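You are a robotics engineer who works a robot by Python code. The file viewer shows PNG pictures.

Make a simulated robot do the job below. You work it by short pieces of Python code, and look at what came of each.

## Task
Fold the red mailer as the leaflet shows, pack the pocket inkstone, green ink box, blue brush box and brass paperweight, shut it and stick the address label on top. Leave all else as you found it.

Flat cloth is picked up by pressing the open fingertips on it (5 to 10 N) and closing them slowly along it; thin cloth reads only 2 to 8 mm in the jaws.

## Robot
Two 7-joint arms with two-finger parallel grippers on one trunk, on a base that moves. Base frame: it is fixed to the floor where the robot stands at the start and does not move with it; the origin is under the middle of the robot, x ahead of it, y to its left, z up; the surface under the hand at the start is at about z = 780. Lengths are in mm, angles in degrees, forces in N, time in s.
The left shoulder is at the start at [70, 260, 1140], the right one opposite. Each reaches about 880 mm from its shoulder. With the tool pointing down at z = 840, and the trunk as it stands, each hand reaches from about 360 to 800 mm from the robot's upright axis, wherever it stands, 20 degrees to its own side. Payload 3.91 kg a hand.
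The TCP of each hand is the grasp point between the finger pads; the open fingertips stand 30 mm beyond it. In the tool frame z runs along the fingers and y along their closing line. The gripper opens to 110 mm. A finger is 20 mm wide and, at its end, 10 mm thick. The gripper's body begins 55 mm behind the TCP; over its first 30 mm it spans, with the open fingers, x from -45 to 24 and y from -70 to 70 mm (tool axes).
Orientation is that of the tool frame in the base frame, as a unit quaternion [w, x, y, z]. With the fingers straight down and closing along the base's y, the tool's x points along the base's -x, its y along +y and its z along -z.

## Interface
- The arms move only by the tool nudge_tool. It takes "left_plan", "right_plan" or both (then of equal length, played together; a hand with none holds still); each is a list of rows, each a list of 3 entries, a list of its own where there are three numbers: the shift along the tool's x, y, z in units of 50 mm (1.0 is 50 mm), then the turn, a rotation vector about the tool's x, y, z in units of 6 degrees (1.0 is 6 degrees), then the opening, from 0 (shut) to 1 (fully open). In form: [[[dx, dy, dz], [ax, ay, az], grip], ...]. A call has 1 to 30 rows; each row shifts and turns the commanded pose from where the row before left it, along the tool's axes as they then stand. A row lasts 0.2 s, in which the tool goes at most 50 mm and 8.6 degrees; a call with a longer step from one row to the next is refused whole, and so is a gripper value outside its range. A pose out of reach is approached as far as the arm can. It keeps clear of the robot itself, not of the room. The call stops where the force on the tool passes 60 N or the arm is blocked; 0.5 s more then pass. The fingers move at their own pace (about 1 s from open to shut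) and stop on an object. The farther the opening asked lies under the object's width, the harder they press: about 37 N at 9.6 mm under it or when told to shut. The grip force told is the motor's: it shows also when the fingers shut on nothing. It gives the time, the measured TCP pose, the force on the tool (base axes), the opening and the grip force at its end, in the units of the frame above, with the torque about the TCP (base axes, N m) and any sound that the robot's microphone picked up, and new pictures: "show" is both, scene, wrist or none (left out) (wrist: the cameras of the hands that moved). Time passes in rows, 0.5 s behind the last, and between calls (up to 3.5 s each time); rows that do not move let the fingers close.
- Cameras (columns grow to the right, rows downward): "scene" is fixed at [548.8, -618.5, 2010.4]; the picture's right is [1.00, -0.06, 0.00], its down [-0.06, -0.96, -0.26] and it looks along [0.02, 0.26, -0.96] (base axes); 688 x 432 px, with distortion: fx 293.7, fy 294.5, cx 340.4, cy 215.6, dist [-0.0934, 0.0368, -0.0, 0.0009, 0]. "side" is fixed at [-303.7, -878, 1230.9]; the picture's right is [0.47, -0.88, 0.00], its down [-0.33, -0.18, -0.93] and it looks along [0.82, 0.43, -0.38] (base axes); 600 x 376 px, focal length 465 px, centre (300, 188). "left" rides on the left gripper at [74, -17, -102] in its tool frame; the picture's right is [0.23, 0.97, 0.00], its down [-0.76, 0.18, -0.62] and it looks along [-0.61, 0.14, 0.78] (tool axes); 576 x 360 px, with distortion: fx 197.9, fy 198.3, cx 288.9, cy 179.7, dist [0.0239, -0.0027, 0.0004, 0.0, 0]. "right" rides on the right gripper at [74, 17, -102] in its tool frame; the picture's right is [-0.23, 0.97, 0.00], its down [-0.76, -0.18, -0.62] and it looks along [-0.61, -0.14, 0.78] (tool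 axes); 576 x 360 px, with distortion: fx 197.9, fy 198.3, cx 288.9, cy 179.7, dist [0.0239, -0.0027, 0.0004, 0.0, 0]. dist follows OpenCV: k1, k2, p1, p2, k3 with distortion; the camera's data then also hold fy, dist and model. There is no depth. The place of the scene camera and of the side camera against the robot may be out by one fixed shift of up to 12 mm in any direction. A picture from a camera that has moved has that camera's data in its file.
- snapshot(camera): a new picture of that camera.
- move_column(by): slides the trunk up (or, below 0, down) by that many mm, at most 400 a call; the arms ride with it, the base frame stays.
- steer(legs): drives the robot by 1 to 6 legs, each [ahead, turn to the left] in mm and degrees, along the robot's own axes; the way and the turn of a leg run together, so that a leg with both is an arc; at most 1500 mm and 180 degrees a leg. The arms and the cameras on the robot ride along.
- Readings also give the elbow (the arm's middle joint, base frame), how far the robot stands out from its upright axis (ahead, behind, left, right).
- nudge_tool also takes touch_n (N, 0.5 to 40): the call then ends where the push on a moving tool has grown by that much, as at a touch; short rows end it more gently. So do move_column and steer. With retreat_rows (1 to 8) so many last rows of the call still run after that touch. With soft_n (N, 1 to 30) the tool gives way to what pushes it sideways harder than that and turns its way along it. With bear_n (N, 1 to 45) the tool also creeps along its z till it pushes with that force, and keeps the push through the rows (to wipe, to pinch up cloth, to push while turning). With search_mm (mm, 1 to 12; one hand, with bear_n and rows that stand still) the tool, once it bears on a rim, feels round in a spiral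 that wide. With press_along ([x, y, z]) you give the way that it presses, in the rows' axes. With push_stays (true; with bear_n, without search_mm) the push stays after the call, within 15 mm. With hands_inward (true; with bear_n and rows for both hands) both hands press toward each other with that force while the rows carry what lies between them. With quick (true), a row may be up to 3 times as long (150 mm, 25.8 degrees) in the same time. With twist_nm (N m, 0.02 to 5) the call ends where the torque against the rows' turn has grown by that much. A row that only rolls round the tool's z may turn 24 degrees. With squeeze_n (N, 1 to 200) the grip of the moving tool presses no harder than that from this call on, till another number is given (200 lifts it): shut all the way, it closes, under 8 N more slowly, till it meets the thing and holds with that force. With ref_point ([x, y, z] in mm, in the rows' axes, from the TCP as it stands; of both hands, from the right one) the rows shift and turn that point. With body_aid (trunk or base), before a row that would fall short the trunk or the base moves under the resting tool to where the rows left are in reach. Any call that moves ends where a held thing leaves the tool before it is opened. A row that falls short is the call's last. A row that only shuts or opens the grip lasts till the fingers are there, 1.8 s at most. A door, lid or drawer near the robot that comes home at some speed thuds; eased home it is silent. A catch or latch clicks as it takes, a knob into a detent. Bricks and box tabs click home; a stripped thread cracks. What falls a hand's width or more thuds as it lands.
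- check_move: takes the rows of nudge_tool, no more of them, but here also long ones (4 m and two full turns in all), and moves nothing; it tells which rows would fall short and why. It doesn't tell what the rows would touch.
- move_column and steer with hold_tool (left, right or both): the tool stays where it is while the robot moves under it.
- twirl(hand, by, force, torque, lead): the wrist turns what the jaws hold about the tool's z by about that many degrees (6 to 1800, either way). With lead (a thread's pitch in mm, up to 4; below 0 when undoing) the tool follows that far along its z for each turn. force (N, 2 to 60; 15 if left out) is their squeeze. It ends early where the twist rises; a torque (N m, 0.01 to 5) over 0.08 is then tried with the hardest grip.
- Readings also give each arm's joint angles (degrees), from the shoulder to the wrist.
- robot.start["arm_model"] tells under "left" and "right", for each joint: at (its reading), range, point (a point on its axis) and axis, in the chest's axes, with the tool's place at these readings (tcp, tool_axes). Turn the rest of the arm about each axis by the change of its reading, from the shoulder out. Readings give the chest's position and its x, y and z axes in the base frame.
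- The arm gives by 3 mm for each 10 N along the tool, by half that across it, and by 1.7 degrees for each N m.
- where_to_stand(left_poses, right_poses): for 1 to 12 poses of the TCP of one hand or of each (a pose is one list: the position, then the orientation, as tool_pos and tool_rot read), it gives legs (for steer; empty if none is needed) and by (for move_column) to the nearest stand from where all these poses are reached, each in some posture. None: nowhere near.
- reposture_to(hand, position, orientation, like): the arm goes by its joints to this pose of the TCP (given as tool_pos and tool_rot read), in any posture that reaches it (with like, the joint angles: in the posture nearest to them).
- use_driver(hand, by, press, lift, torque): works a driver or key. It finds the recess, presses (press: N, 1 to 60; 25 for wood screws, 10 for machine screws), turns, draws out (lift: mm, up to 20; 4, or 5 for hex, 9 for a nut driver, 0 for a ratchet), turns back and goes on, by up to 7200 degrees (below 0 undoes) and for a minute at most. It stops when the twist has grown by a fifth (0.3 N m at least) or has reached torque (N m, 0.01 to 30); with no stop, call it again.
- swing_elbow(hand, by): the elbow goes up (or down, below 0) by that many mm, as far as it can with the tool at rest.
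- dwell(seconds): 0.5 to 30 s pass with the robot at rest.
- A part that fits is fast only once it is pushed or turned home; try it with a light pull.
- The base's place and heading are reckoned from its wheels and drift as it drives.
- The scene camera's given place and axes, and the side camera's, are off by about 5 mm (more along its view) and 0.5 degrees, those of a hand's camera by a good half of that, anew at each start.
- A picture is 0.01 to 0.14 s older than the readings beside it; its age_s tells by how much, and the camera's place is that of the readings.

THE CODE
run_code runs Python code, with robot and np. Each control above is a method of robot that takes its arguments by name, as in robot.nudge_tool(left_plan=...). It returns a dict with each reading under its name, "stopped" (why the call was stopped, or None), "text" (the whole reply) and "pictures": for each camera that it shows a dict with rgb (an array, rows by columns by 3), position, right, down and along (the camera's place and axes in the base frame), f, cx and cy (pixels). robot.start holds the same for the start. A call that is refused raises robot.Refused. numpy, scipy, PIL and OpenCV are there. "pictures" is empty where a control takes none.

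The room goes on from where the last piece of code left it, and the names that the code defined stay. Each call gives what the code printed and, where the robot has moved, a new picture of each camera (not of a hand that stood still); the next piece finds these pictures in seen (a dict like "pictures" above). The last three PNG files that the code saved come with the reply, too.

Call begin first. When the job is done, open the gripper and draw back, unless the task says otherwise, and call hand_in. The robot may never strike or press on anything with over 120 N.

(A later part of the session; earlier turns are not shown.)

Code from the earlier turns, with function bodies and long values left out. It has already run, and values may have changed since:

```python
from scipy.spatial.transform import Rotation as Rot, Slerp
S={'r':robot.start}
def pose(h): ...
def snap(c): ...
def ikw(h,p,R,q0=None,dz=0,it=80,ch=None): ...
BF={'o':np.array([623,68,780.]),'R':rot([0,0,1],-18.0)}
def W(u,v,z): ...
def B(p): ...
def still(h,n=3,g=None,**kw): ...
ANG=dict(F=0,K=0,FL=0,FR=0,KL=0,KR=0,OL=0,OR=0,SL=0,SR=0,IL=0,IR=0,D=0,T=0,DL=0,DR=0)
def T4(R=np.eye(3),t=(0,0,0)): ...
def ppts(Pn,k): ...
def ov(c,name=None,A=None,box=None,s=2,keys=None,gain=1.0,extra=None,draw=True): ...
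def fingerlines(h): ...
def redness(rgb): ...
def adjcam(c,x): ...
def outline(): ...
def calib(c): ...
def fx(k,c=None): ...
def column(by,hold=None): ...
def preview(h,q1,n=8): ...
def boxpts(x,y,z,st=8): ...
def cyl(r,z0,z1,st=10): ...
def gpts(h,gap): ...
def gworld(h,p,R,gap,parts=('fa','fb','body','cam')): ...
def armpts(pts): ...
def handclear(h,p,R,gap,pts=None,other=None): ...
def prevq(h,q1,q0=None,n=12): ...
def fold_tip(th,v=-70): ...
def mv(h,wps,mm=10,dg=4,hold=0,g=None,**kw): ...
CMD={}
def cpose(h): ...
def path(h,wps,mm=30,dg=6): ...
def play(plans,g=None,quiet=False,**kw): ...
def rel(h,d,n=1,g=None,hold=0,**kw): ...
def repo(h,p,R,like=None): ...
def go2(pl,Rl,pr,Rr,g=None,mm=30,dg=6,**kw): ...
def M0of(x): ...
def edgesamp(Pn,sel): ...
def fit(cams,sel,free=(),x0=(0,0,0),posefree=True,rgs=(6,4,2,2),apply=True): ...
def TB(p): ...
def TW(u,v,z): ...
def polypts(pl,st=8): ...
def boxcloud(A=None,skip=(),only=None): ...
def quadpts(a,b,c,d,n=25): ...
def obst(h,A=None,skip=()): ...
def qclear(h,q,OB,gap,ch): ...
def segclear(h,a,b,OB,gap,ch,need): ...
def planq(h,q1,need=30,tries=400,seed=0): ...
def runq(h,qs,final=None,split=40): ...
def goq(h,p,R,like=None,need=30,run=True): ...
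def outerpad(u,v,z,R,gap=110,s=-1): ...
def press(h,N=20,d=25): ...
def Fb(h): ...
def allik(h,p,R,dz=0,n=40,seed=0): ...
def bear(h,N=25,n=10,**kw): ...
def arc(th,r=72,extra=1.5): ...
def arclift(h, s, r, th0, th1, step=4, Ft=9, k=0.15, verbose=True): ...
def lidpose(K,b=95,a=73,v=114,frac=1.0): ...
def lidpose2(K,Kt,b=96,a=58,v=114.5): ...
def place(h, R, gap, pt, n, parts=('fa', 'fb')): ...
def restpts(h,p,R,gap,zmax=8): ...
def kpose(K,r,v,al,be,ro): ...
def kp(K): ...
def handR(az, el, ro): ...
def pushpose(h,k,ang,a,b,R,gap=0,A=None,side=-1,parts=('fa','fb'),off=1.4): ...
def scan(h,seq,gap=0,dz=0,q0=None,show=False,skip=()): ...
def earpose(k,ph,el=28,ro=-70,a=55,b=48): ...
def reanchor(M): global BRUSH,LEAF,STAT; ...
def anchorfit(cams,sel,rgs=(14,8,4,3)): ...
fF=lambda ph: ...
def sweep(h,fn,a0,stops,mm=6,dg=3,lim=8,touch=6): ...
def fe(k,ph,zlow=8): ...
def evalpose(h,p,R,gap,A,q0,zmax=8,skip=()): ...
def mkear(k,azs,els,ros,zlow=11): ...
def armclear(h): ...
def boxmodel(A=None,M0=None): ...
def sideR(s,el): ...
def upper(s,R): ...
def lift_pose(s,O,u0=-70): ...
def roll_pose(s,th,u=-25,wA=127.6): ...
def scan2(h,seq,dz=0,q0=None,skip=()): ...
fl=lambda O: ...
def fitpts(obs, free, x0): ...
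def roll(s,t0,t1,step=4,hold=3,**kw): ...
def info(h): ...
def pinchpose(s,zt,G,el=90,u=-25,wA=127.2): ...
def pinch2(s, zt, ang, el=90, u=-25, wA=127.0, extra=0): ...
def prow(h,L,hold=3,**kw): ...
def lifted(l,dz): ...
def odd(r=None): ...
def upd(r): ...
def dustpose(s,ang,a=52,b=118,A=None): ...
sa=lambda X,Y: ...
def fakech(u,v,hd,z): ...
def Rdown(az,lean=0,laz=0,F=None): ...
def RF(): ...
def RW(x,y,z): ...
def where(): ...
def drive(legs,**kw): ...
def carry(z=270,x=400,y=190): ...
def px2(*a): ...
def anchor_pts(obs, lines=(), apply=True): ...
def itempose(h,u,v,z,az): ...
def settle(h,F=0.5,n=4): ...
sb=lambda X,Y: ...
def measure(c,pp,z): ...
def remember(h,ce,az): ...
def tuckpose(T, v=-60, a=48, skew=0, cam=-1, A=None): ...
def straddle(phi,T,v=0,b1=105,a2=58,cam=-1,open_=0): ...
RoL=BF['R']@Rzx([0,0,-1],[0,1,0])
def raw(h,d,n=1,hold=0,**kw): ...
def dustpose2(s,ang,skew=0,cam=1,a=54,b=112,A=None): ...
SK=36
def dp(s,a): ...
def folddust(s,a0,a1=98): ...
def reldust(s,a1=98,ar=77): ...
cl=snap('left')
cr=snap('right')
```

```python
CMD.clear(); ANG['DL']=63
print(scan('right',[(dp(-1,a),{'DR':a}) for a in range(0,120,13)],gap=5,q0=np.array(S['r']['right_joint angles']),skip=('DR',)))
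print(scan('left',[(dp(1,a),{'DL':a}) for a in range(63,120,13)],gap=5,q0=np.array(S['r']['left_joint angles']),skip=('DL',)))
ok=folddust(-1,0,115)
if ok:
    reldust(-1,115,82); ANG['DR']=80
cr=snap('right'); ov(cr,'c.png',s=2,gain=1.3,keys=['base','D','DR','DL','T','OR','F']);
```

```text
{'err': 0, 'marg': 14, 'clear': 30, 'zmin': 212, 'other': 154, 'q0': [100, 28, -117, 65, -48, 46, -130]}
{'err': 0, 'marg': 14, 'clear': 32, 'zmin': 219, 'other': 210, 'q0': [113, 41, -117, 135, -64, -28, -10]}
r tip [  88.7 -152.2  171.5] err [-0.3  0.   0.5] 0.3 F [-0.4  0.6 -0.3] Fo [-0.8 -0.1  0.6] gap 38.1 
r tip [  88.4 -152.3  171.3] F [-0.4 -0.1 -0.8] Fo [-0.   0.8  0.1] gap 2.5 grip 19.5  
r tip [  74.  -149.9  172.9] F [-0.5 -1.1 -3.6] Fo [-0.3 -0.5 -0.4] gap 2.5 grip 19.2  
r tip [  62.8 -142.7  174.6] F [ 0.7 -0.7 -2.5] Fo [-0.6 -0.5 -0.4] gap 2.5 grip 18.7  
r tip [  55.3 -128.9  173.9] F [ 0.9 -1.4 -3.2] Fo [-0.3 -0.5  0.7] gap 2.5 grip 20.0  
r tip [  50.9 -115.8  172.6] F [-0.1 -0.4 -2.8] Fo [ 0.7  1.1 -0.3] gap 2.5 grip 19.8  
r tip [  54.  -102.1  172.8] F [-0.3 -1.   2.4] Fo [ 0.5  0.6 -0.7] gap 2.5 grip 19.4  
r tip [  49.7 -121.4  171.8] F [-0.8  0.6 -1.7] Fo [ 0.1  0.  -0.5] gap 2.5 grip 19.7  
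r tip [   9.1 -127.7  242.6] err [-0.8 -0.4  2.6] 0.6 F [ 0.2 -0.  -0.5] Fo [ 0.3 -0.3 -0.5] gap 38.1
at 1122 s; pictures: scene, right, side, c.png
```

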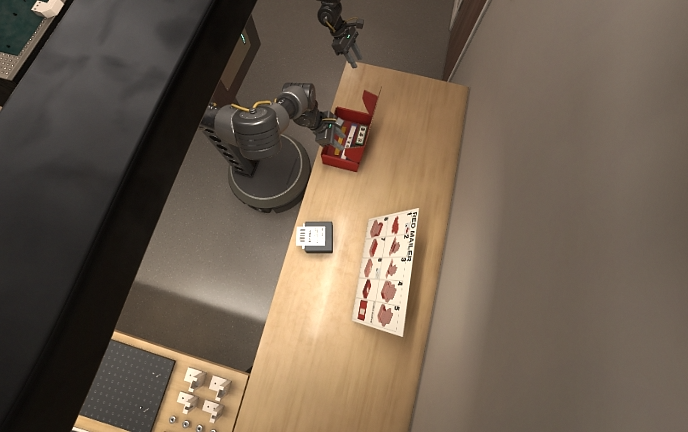

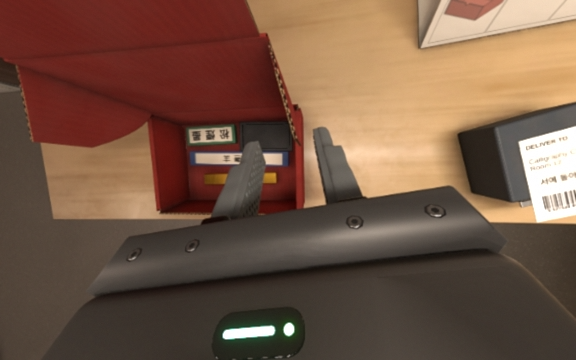

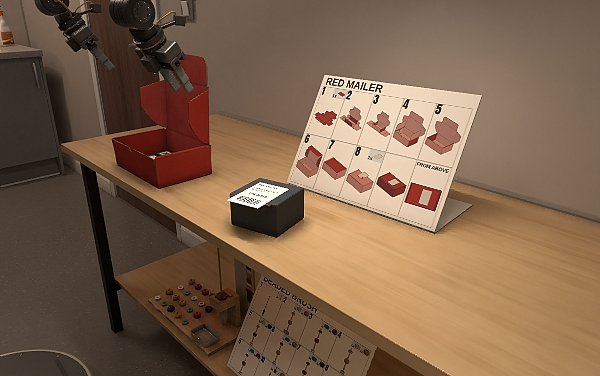

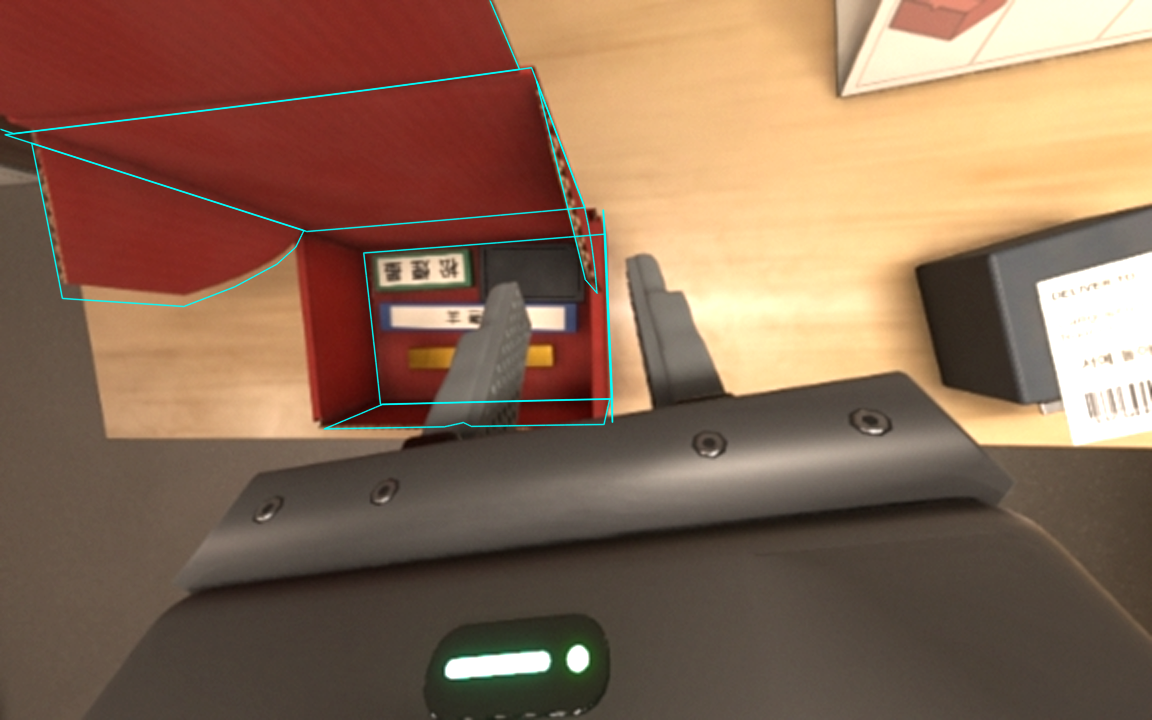

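```python
cl=snap('left')
SELT={'F':[1,4],'OL':[1],'OR':[1],'DL':[1,2,3,4,5],'T':[0,6]}
x=fit([cl,cr],SELT,free=['DL','D'],rgs=(8,5,3,2),apply=True)
ov(cl,'a.png',s=2,gain=1.3,keys=['base','D','DR','DL','T','OR','OL','F'])
mv('right',[(W(-20,-220,300),None)],mm=20,hold=1)
p,R=dp(1,ANG['DL']); mv('left',[(p-R[:,2]*85,R)],mm=15,dg=5,hold=3)
cl=snap('left'); ov(cl,'b.png',s=2,gain=1.3,keys=['base','D','DR','DL','T','OR','OL','F']);
```

```text
fit [ 1.2  0.  -1.7] {'DL': 65.0, 'D': -1.9} n [28, 37] of 68 med 0.2
r tip [  -5.7 -218.   274.1] err [-1.6 -1.1 -0.7] 0.6 F [ 0.2 -0.2  0. ] Fo [ 0.  -0.7 -0.2] gap 38.1 
l tip [ 18.9 149.8 246.5] err [-1.  -2.9  0.6] 0.4 F [-0.2 -1.2 -0.2] Fo [-0.5 -0.3  0.8] gap 38.5
at 1125 s; pictures: scene, right, left, side, a.png, b.png
```

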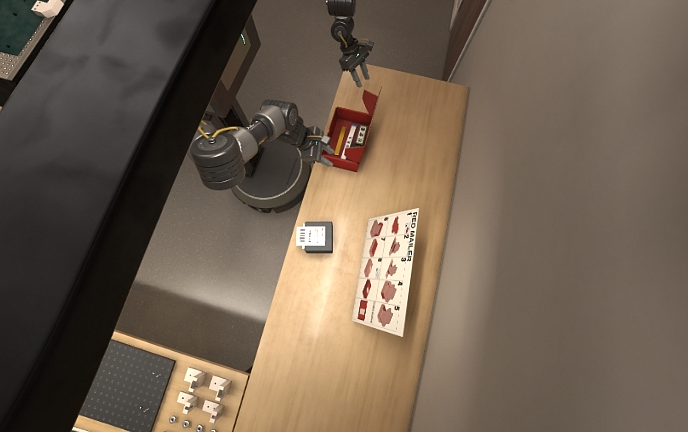

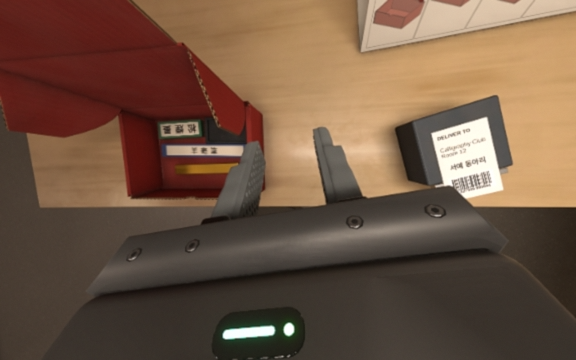

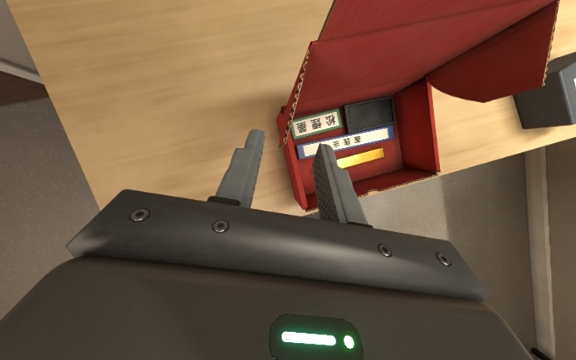

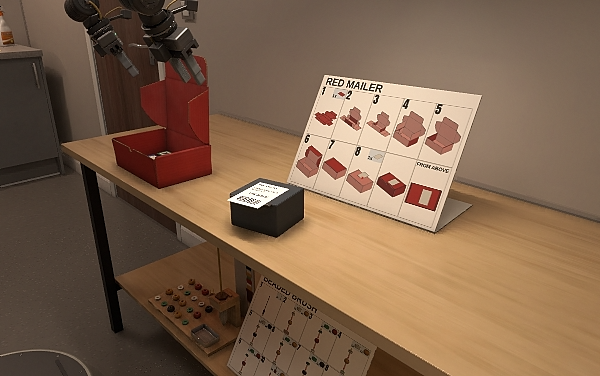

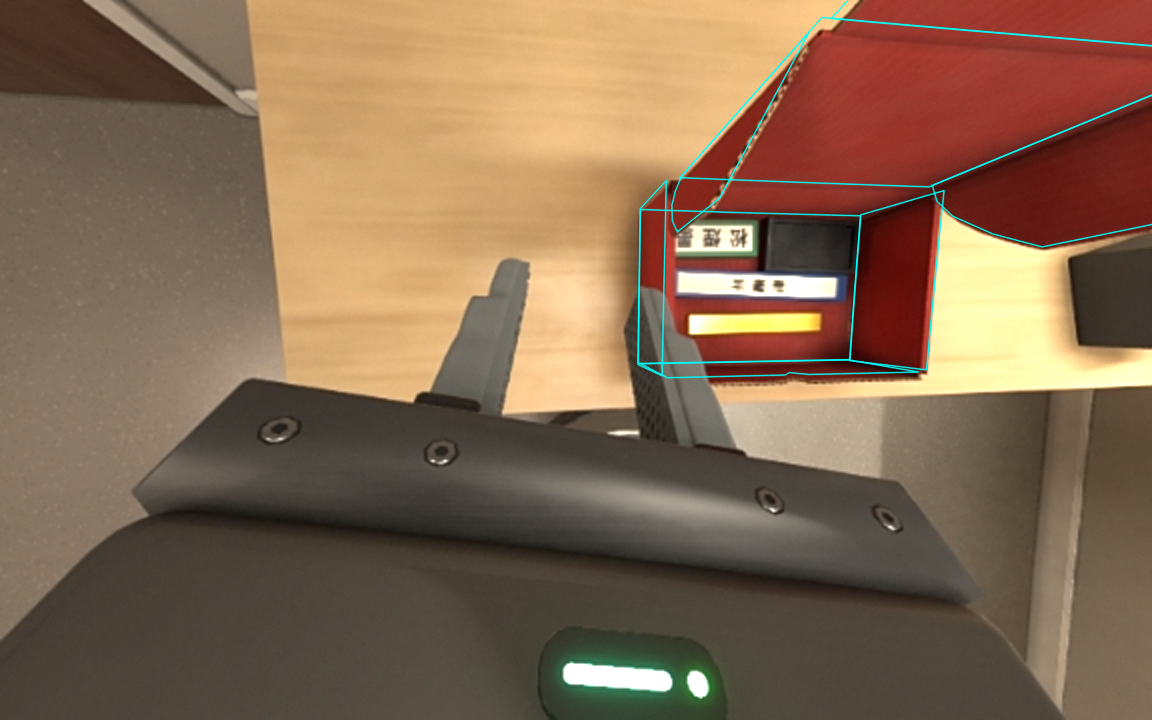

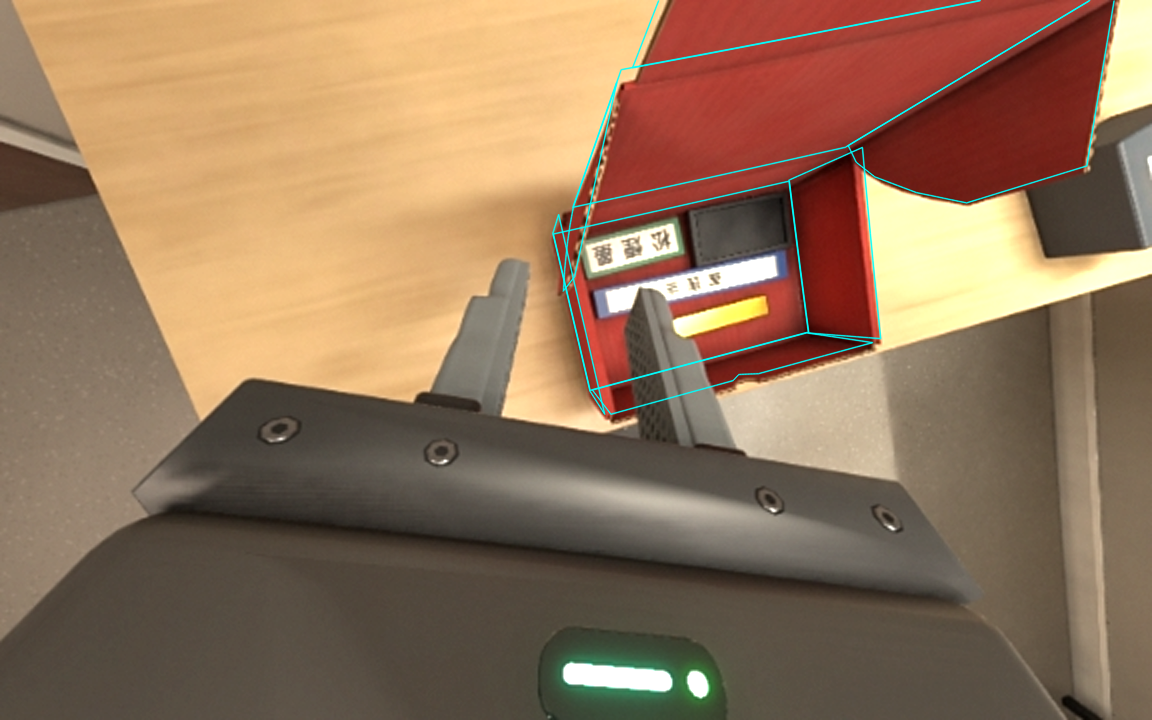

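```python
ANG['D']=-0.6; ANG['F']=86; BF['o']=W(-1.5,0,0); CMD.pop('left',None)
ok=folddust(1,64,114)
if ok:
    reldust(1,114,82); ANG['DL']=80
cl=snap('left'); cr=snap('right')
ov(cl,'a.png',s=2,gain=1.3,keys=['base','D','DR','DL','T','OR','OL','F'])
mv('left',[(W(-30,230,300),None)],mm=20,hold=1)
seq=[(tuckpose(T,v=-75,skew=35,cam=-1),{'T':T}) for T in range(0,105,13)]
print(scan('right',seq,gap=5,skip=('T',),show=True,q0=np.array([100,10,-120,70,-60,30,60.])))
```

```text
l tip [ 60.6 133.5 171. ] err [ 3.5  1.7 -1.8] 0.4 F [0.2 0.1 0.2] Fo [ 0.8 -0.5  0.1] gap 38.5 
l tip [ 60.3 133.3 171.4] F [-0.4  0.4  0.7] Fo [ 0.3  0.  -0.2] gap 2.4 grip 19.3  
l tip [ 55.6 128.9 171.6] F [-1.4 -0.2  0. ] Fo [ 0.4  0.4 -0.6] gap 2.4 grip 18.7  
l tip [ 56.9 121.5 172.7] F [ 0.4 -0.3 -2.2] Fo [ 0.2 -0.7 -0.3] gap 2.4 grip 19.5  
l tip [ 55.3 115.3 172.4] F [2.3 0.9 0.3] Fo [-0.7  0.4  0.4] gap 2.4 grip 19.5  
l tip [ 55.5 109.4 172.4] F [ 0.3  0.9 -0.5] Fo [-0.   1.3  0.1] gap 2.4 grip 19.9  
l tip [ 56.3 104.4 171.9] F [0.4 2.7 1.6] Fo [-0.3 -0.   0.2] gap 2.4 grip 19.6  
l tip [ 54.5 121.2 171.5] F [-0.1 -1.5  2. ] Fo [0.5 0.2 0.7] gap 2.4 grip 19.1  
l tip [ 12.9 130.  241.6] err [1.6 2.4 1. ] 0.5 F [-0.5 -0.4 -0.5] Fo [-0.4 -0.   0.5] gap 38.5 
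l tip [-11.2 227.2 272.9] err [ 3.1 -0.2 -1.7] 0.6 F [-0.3  0.5  0.4] Fo [ 0.1 -0.1  0.3] gap 38.5 
{'T': 0} [ 97. -75. 287.] [ 100.   17. -110.   68.  -46.   38.   66.] [  0.  37.  38. 310. 263.]
{'T': 13} [ 86. -75. 287.] [  99.   24. -104.   83.  -44.   18.   64.] [  0.  40.  38. 303. 260.]
{'T': 26} [ 76. -75. 284.] [  95.   29. -100.   96.  -41.    0.   60.] [  0.  43.  38. 289. 252.]
{'T': 39} [ 66. -75. 279.] [ 89.  33. -96. 105. -37. -17.  51.] [  0.  39.  38. 268. 248.]
{'T': 52} [ 58. -75. 271.] [ 80.  36. -91. 111. -29. -31.  36.] [  0.  33.  38. 246. 248.]
{'T': 65} [ 52. -75. 262.] [ 67.  38. -86. 115. -12. -40.  10.] [  0.  29.  27. 223. 248.]
{'T': 78} [ 48. -75. 252.] [ 55.  37. -83. 114.  11. -38. -21.] [  0.  30.  16. 201. 251.]
{'T': 91} [ 46. -75. 242.] [ 44.  35. -79. 110.  26. -27. -44.] [  0.  34.   7. 179. 258.]
{'T': 104} [ 47. -75. 231.] [ 35.  31. -73. 103.  31. -10. -58.] [  0.  41.   1. 133. 259.]
{'err': 0, 'marg': 29, 'clear': 1, 'zmin': 133, 'other': 248, 'q0': [100, 10, -120, 70, -60, 30, 60]}
at 1147 s; pictures: scene, left, side, a.png
```

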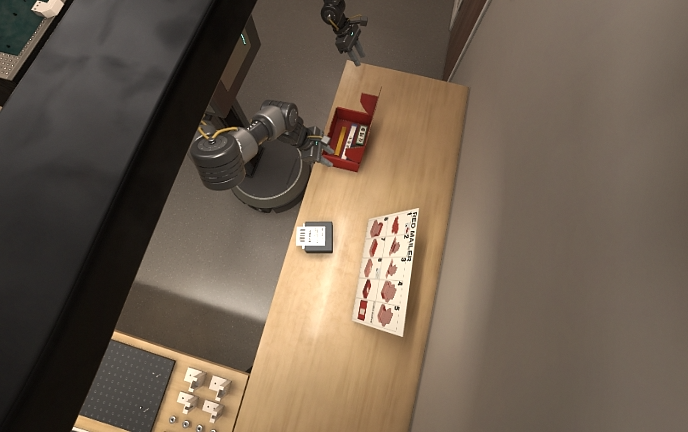

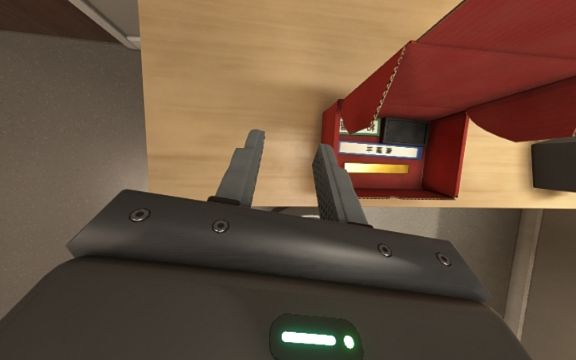

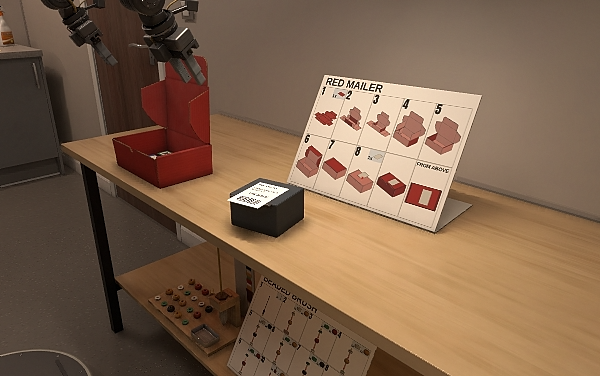

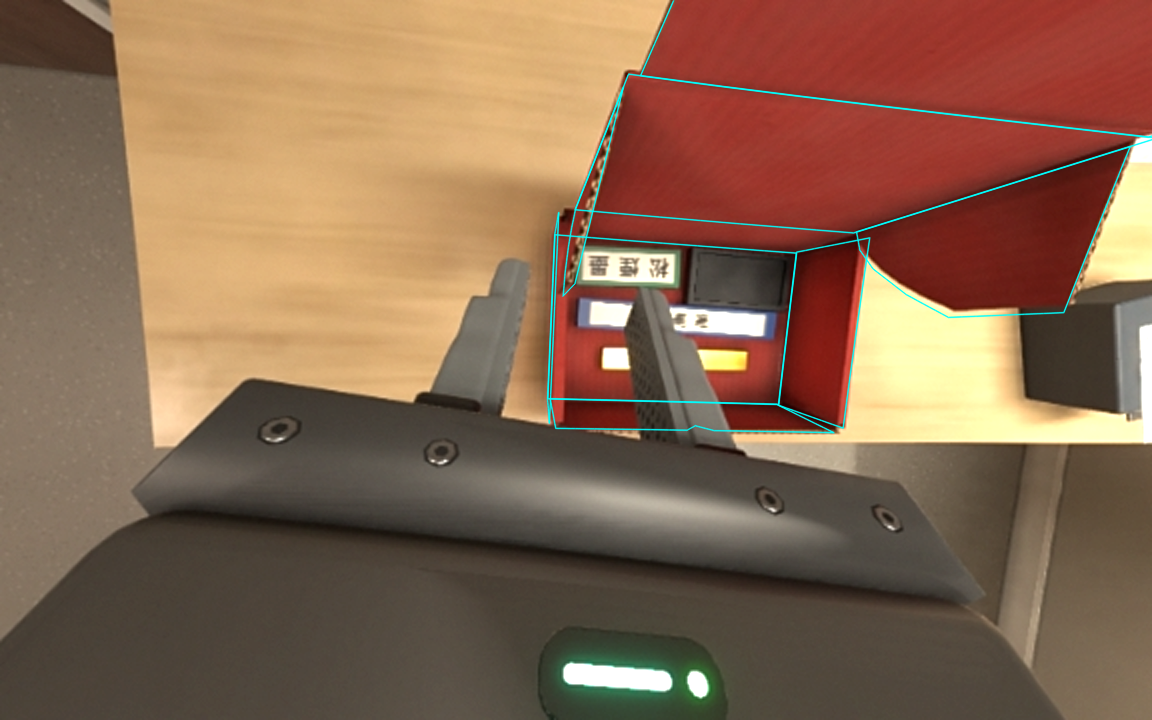

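```python
def tp(T): return tuckpose(T,v=-25,a=54,skew=35,cam=-1)
seq=[(tp(T),{'T':T}) for T in range(0,105,13)]
print(scan('right',seq,gap=5,skip=('T',),show=True,q0=np.array([100,10,-120,70,-60,30,60.])))
p,R=tp(0); q=ikw('right',p-R[:,2]*85,R,np.array([100,17,-110,68,-46,38,66.]))[0]
goq('right',p-R[:,2]*85,R,like=q,need=35)
cr=snap('right'); ov(cr,'b.png',s=2,gain=1.3,keys=['base','D','DR','DL','T','OR','OL','F']);
```

```text
{'T': 0} [ 98. -25. 293.] [ 100.   11. -110.   65.  -46.   37.   69.] [  0.  34.  44. 316. 217.]
{'T': 13} [ 85. -25. 293.] [  99.   18. -104.   81.  -44.   17.   68.] [  0.  40.  44. 309. 214.]
{'T': 26} [ 74. -25. 289.] [  96.   22. -100.   94.  -41.   -2.   64.] [  0.  43.  44. 295. 204.]
{'T': 39} [ 63. -25. 283.] [ 90.  26. -97. 103. -38. -20.  56.] [  0.  41.  44. 273. 198.]
{'T': 52} [ 54. -25. 275.] [ 81.  29. -92. 110. -31. -36.  40.] [  0.  34.  44. 250. 198.]
{'T': 65} [ 47. -25. 265.] [ 69.  31. -88. 113. -12. -46.  12.] [  0.  31.  41. 226. 198.]
{'T': 78} [ 42. -25. 254.] [ 56.  30. -86. 113.  15. -43. -24.] [  0.  31.  26. 203. 202.]
{'T': 91} [ 40. -25. 242.] [ 44.  28. -81. 108.  29. -31. -48.] [  0.  36.  18. 173. 209.]
{'T': 104} [ 41. -25. 230.] [ 35.  24. -74. 101.  33. -13. -62.] [  0.  43.   9. 128. 210.]
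{'err': 0, 'marg': 31, 'clear': 9, 'zmin': 128, 'other': 198, 'q0': [100, 10, -120, 70, -60, 30, 60]}
goal q [ 108.   15. -113.   67.  -47.   45.   69.] err 0.0 margin 34
via [ 120.   23. -120.   91.  -49.   23.   30.] clear 90 27 27
right repo None [  32.5 -185.4  322.1] [117.5, 28.8, -117.6, 109.4, -55.6, -0.8, 8.1]
right repo None [  72.5 -140.5  373.2] [118.4, 23.3, -116.1, 90.5, -52.0, 21.3, 28.4]
right repo None [103.5 -72.6 361.4] [107.3, 15.3, -110.1, 65.6, -50.4, 44.3, 67.2]
at 1151 s; pictures: scene, right, side, b.png
```

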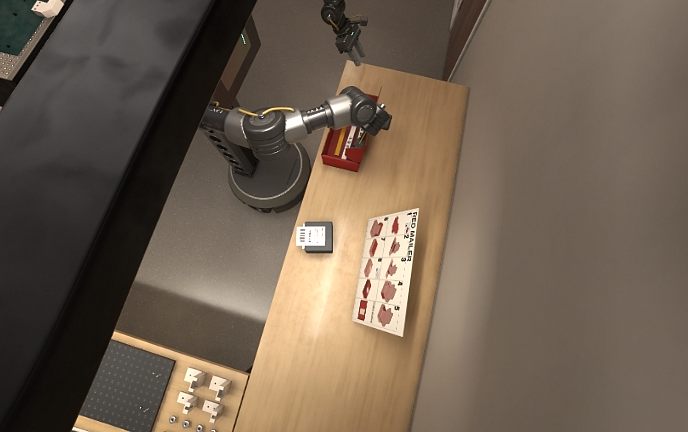

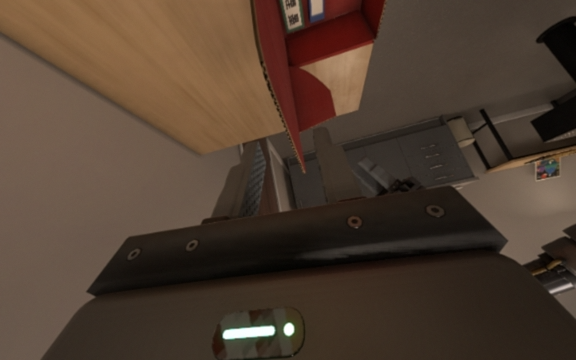

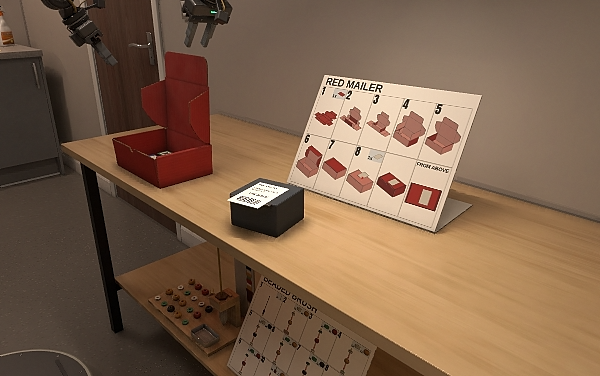

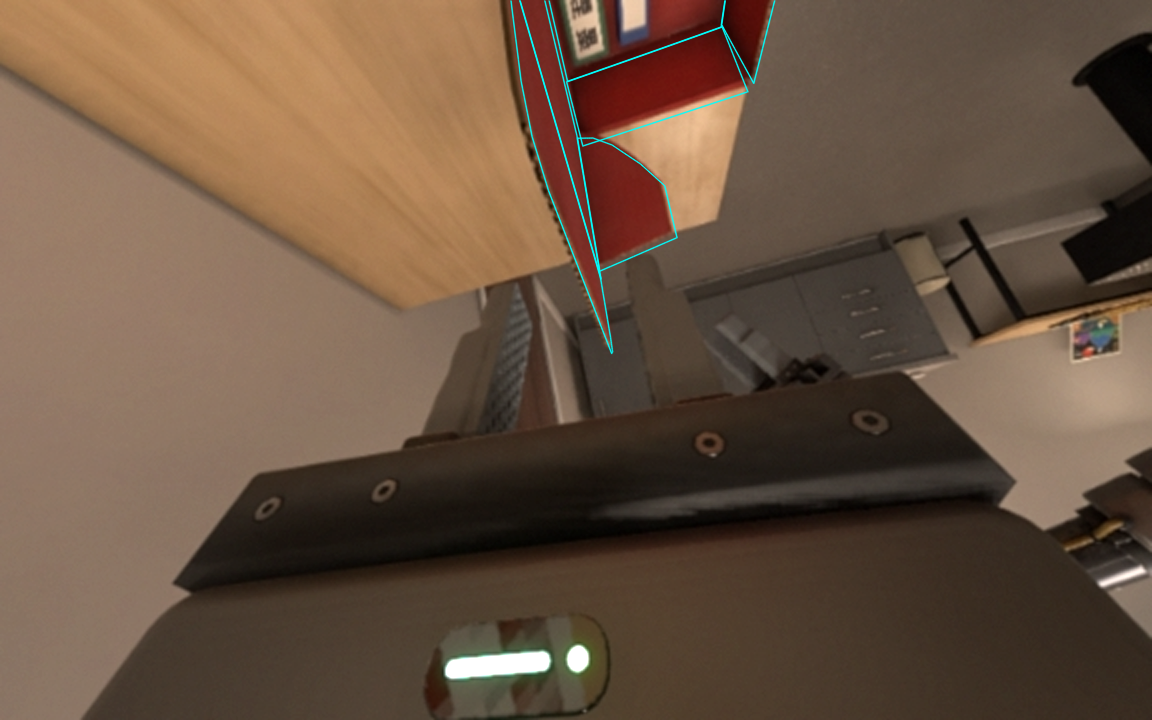

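```python
p,R=tp(0); mv('right',[(p,R)],mm=12,hold=2,touch_n=6)
ok=not S['r']['stopped']
if ok:
    still('right',6,g=0,squeeze_n=25); info('right'); a=0
    for an in [20,40,60,78,95]:
        ps=[tp(x) for x in np.linspace(a,an,7)[1:]]
        play({'right':ps+[ps[-1]]*2},quiet=True); info('right'); a=an
        if np.linalg.norm(Fb('right'))>12 or S['r']['stopped']: print('halt',a); ok=False; break
print(S['r']['right_joint angles'],np.round(BF['R'].T@np.array(S['r']['right_moment']),2))
cl=snap('left'); ov(cl,'a.png',A={'T':a},s=2,gain=1.3,keys=['base','D','DR','DL','T','OR','OL','F']); ov(fx('side'),'c.png',A={'T':a},box=(30,20,330,240),s=3,keys=['D','T']);
```

```text
r tip [ 94.3  -9.3 270.3] err [-1.7 -1.6  1.4] 0.2 F [-0.2 -0.1 -0.3] Fo [ 0.3 -0.1  0.1] gap 38.1 
r tip [ 94.5  -9.  270.4] F [0.1 0.3 0.3] Fo [-0.3  0.6  0.6] gap 2.7 grip 22.5  
r tip [ 84.1 -10.  269.7] F [-1.   0.1 -1.3] Fo [-1.3 -0.  -0.2] gap 2.7 grip 22.5  
r tip [ 74.6 -10.1 263.6] F [-1.3 -1.5  3.2] Fo [-1.1  0.1 -0.7] gap 2.7 grip 22.6  
r tip [ 68.8  -8.5 256.7] F [-1.   0.7  0.6] Fo [-0.5  0.5 -0.7] gap 2.7 grip 22.5  
r tip [ 64.7  -9.9 246.9] F [-1.   1.6 -0.7] Fo [-0.5  0.7  0.9] gap 2.7 grip 22.3  
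r tip [ 64.7  -9.5 238.7] F [-0.6 -1.5  0.6] Fo [-0.3 -0.7 -0.9] gap 2.7 grip 23.0  
[66.6, 23.8, -119.7, 104.6, 58.0, -34.1, -38.6] [-0.05  0.35  0.14]
at 1168 s; pictures: scene, right, side, a.png, c.png
```

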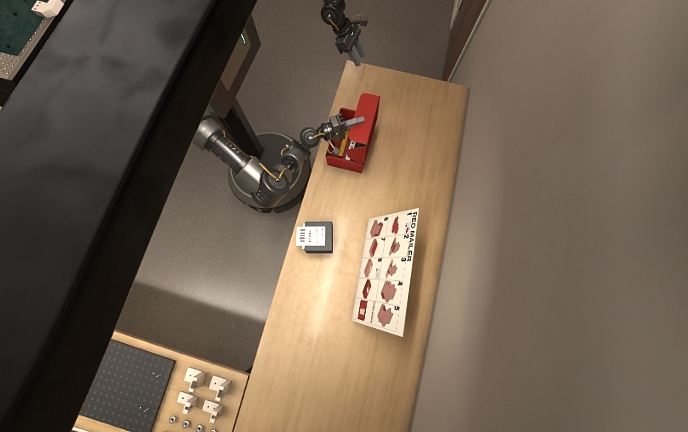

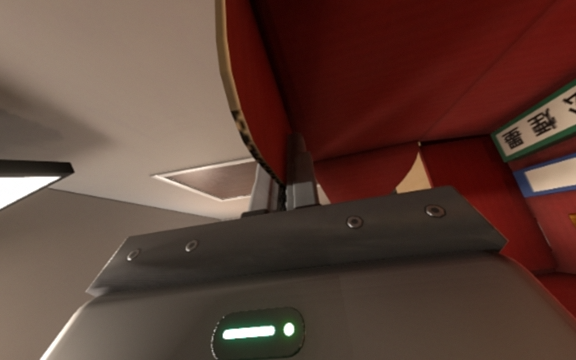

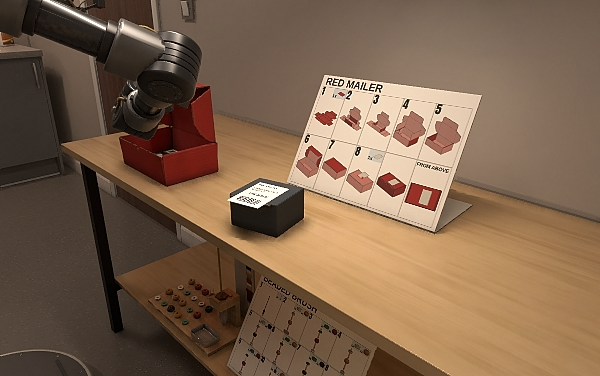

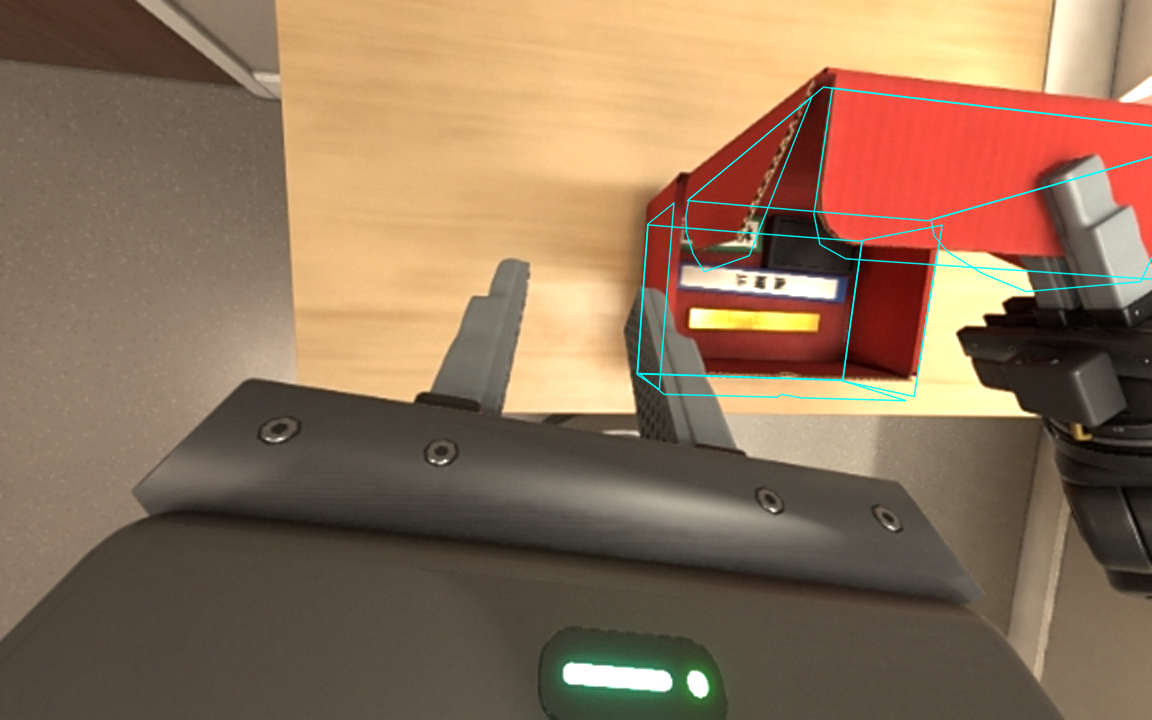

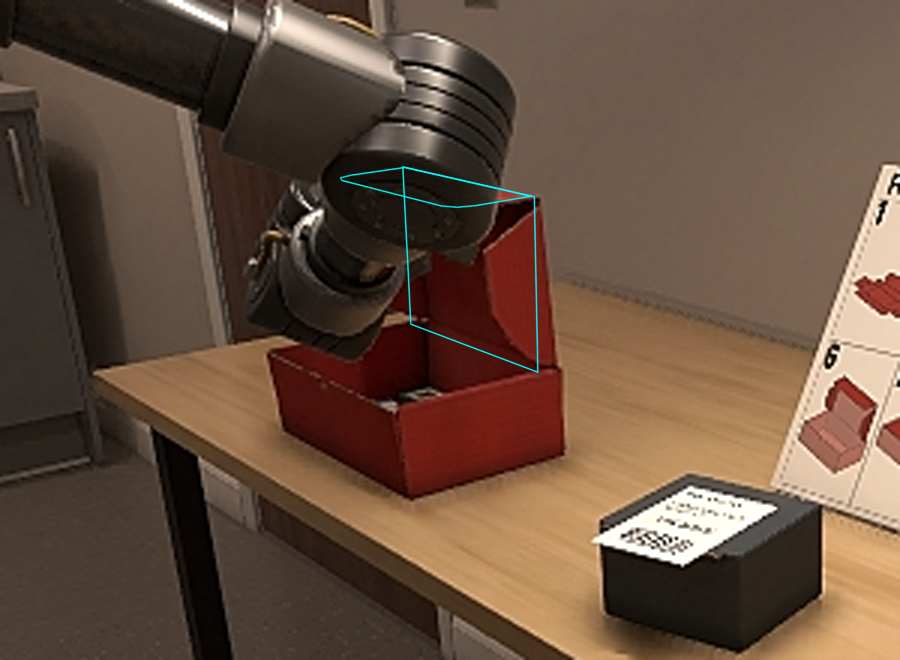

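```python
c2=fx('side'); c1=fx('scene')
ANG['T']=87; ANG['D']=8
x=fit([cl,c2,c1],{'F':[0,1,4,5],'OL':[0,2,3],'OR':[0,2,3],'T':[0,1,2],'DL':[1,2,3,4]},free=['D','T'],x0=(22,0,0),rgs=(6,4,3,2),apply=True)
ov(cl,'a.png',s=2,gain=1.3,keys=['base','D','DR','DL','T','OR','OL','F']); ov(c2,'c.png',box=(30,20,330,240),s=3,keys=['D','T','base','F','OR','DR']);
p,R=tp(ANG['T']); print(np.round(B(p),1),np.round(B(pose('right')[0]),1),np.degrees(Rot.from_matrix(R.T@pose('right')[1]).as_rotvec()))
```

```text
fit [21.4 -1.5 -0.3] {'D': 11.6, 'T': 79.4} n [48, 65, 55] of 98 med 0.44
[  6.9 -25.  239.9] [ 19.  -25.2 238.4] [ 2.16133784 -0.46994678 -1.85702163]
at 1168 s; pictures: a.png, c.png
```

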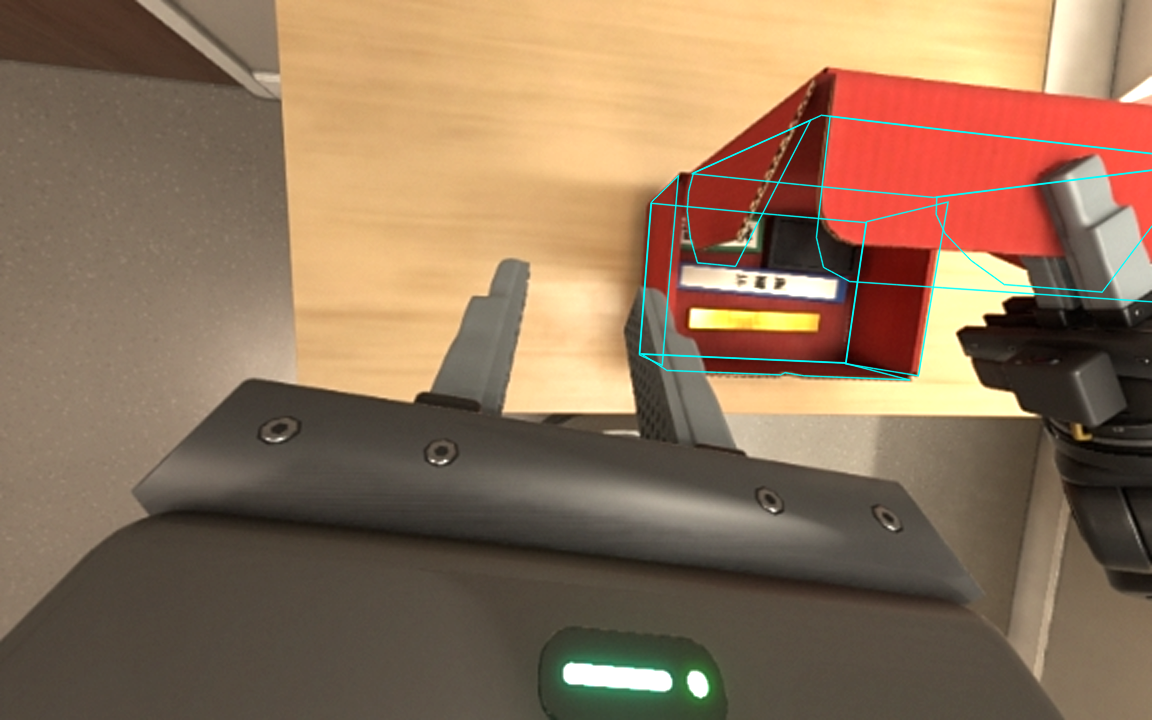

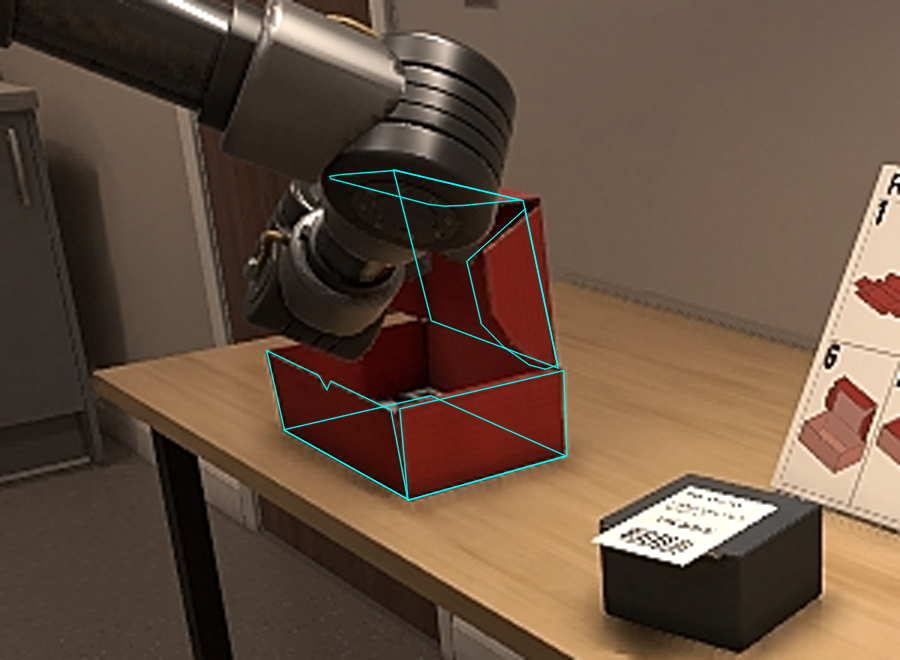

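```python
ANG['D']=5; ANG['T']=90
x=fit([cl,c2],{'T':[7],'D':[1],'DL':[5],'DR':[5]} if False else {'T':[7],'D':[2,0]},free=['D'],posefree=False,rgs=(4,3,2),apply=False)
ov(cl,'a.png',s=2,gain=1.3,keys=['base','D','DR','DL','T','OR','OL','F'])
p0,R0=cpose('right')
# the hand's pose relative to the flap, kept through the easing
def MT(D,T): return boxmodel({'D':D,'T':T})['T'][0]
H=np.linalg.inv(MT(5,90))@T4(R0,p0)
print(np.round(H[:3,3],1))
ps=[]
for t_ in np.linspace(0,1,10)[1:]:
    Mx=MT(5-4*t_,90-32*t_)@H; ps.append((Mx[:3,3],Mx[:3,:3]))
play({'right':ps+[ps[-1]]*3},quiet=True); info('right'); print(np.round(BF['R'].T@np.array(S['r']['right_moment']),2))
still('right',6,g=0.35,squeeze_n=200)
p,R=cpose('right'); mv('right',[(p-R[:,2]*80,R)],mm=15,hold=2)
ANG['D']=1; ANG['T']=56
cl=snap('left'); cr=snap('right'); c2=fx('side')
ov(cl,'b.png',s=2,gain=1.3,keys=['base','D','DR','DL','T','OR','OL','F']); ov(c2,'c.png',box=(30,20,330,240),s=3,keys=['D','T','base','F','OR','DR']);
```

```text
fit [ 0.  0. -0.] {'D': 4.0} n [31, 17] of 44 med 0.59
[ 59.9 -23.4  -0.6]
r tip [ 60.7  -6.  259.5] F [ 0.6  0.7 -0.8] Fo [-0.5  0.5  0.3] gap 2.7 grip 23.1  
[-0.18  0.16 -0.12]
r tip [  6.5 -54.7 295.9] err [-0.4 -2.2 -0.9] 0.3 F [-0.1  0.1  0.2] Fo [0.5 0.1 0.3] gap 38.6
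at 1175 s; pictures: scene, right, side, a.png, b.png, c.png
```

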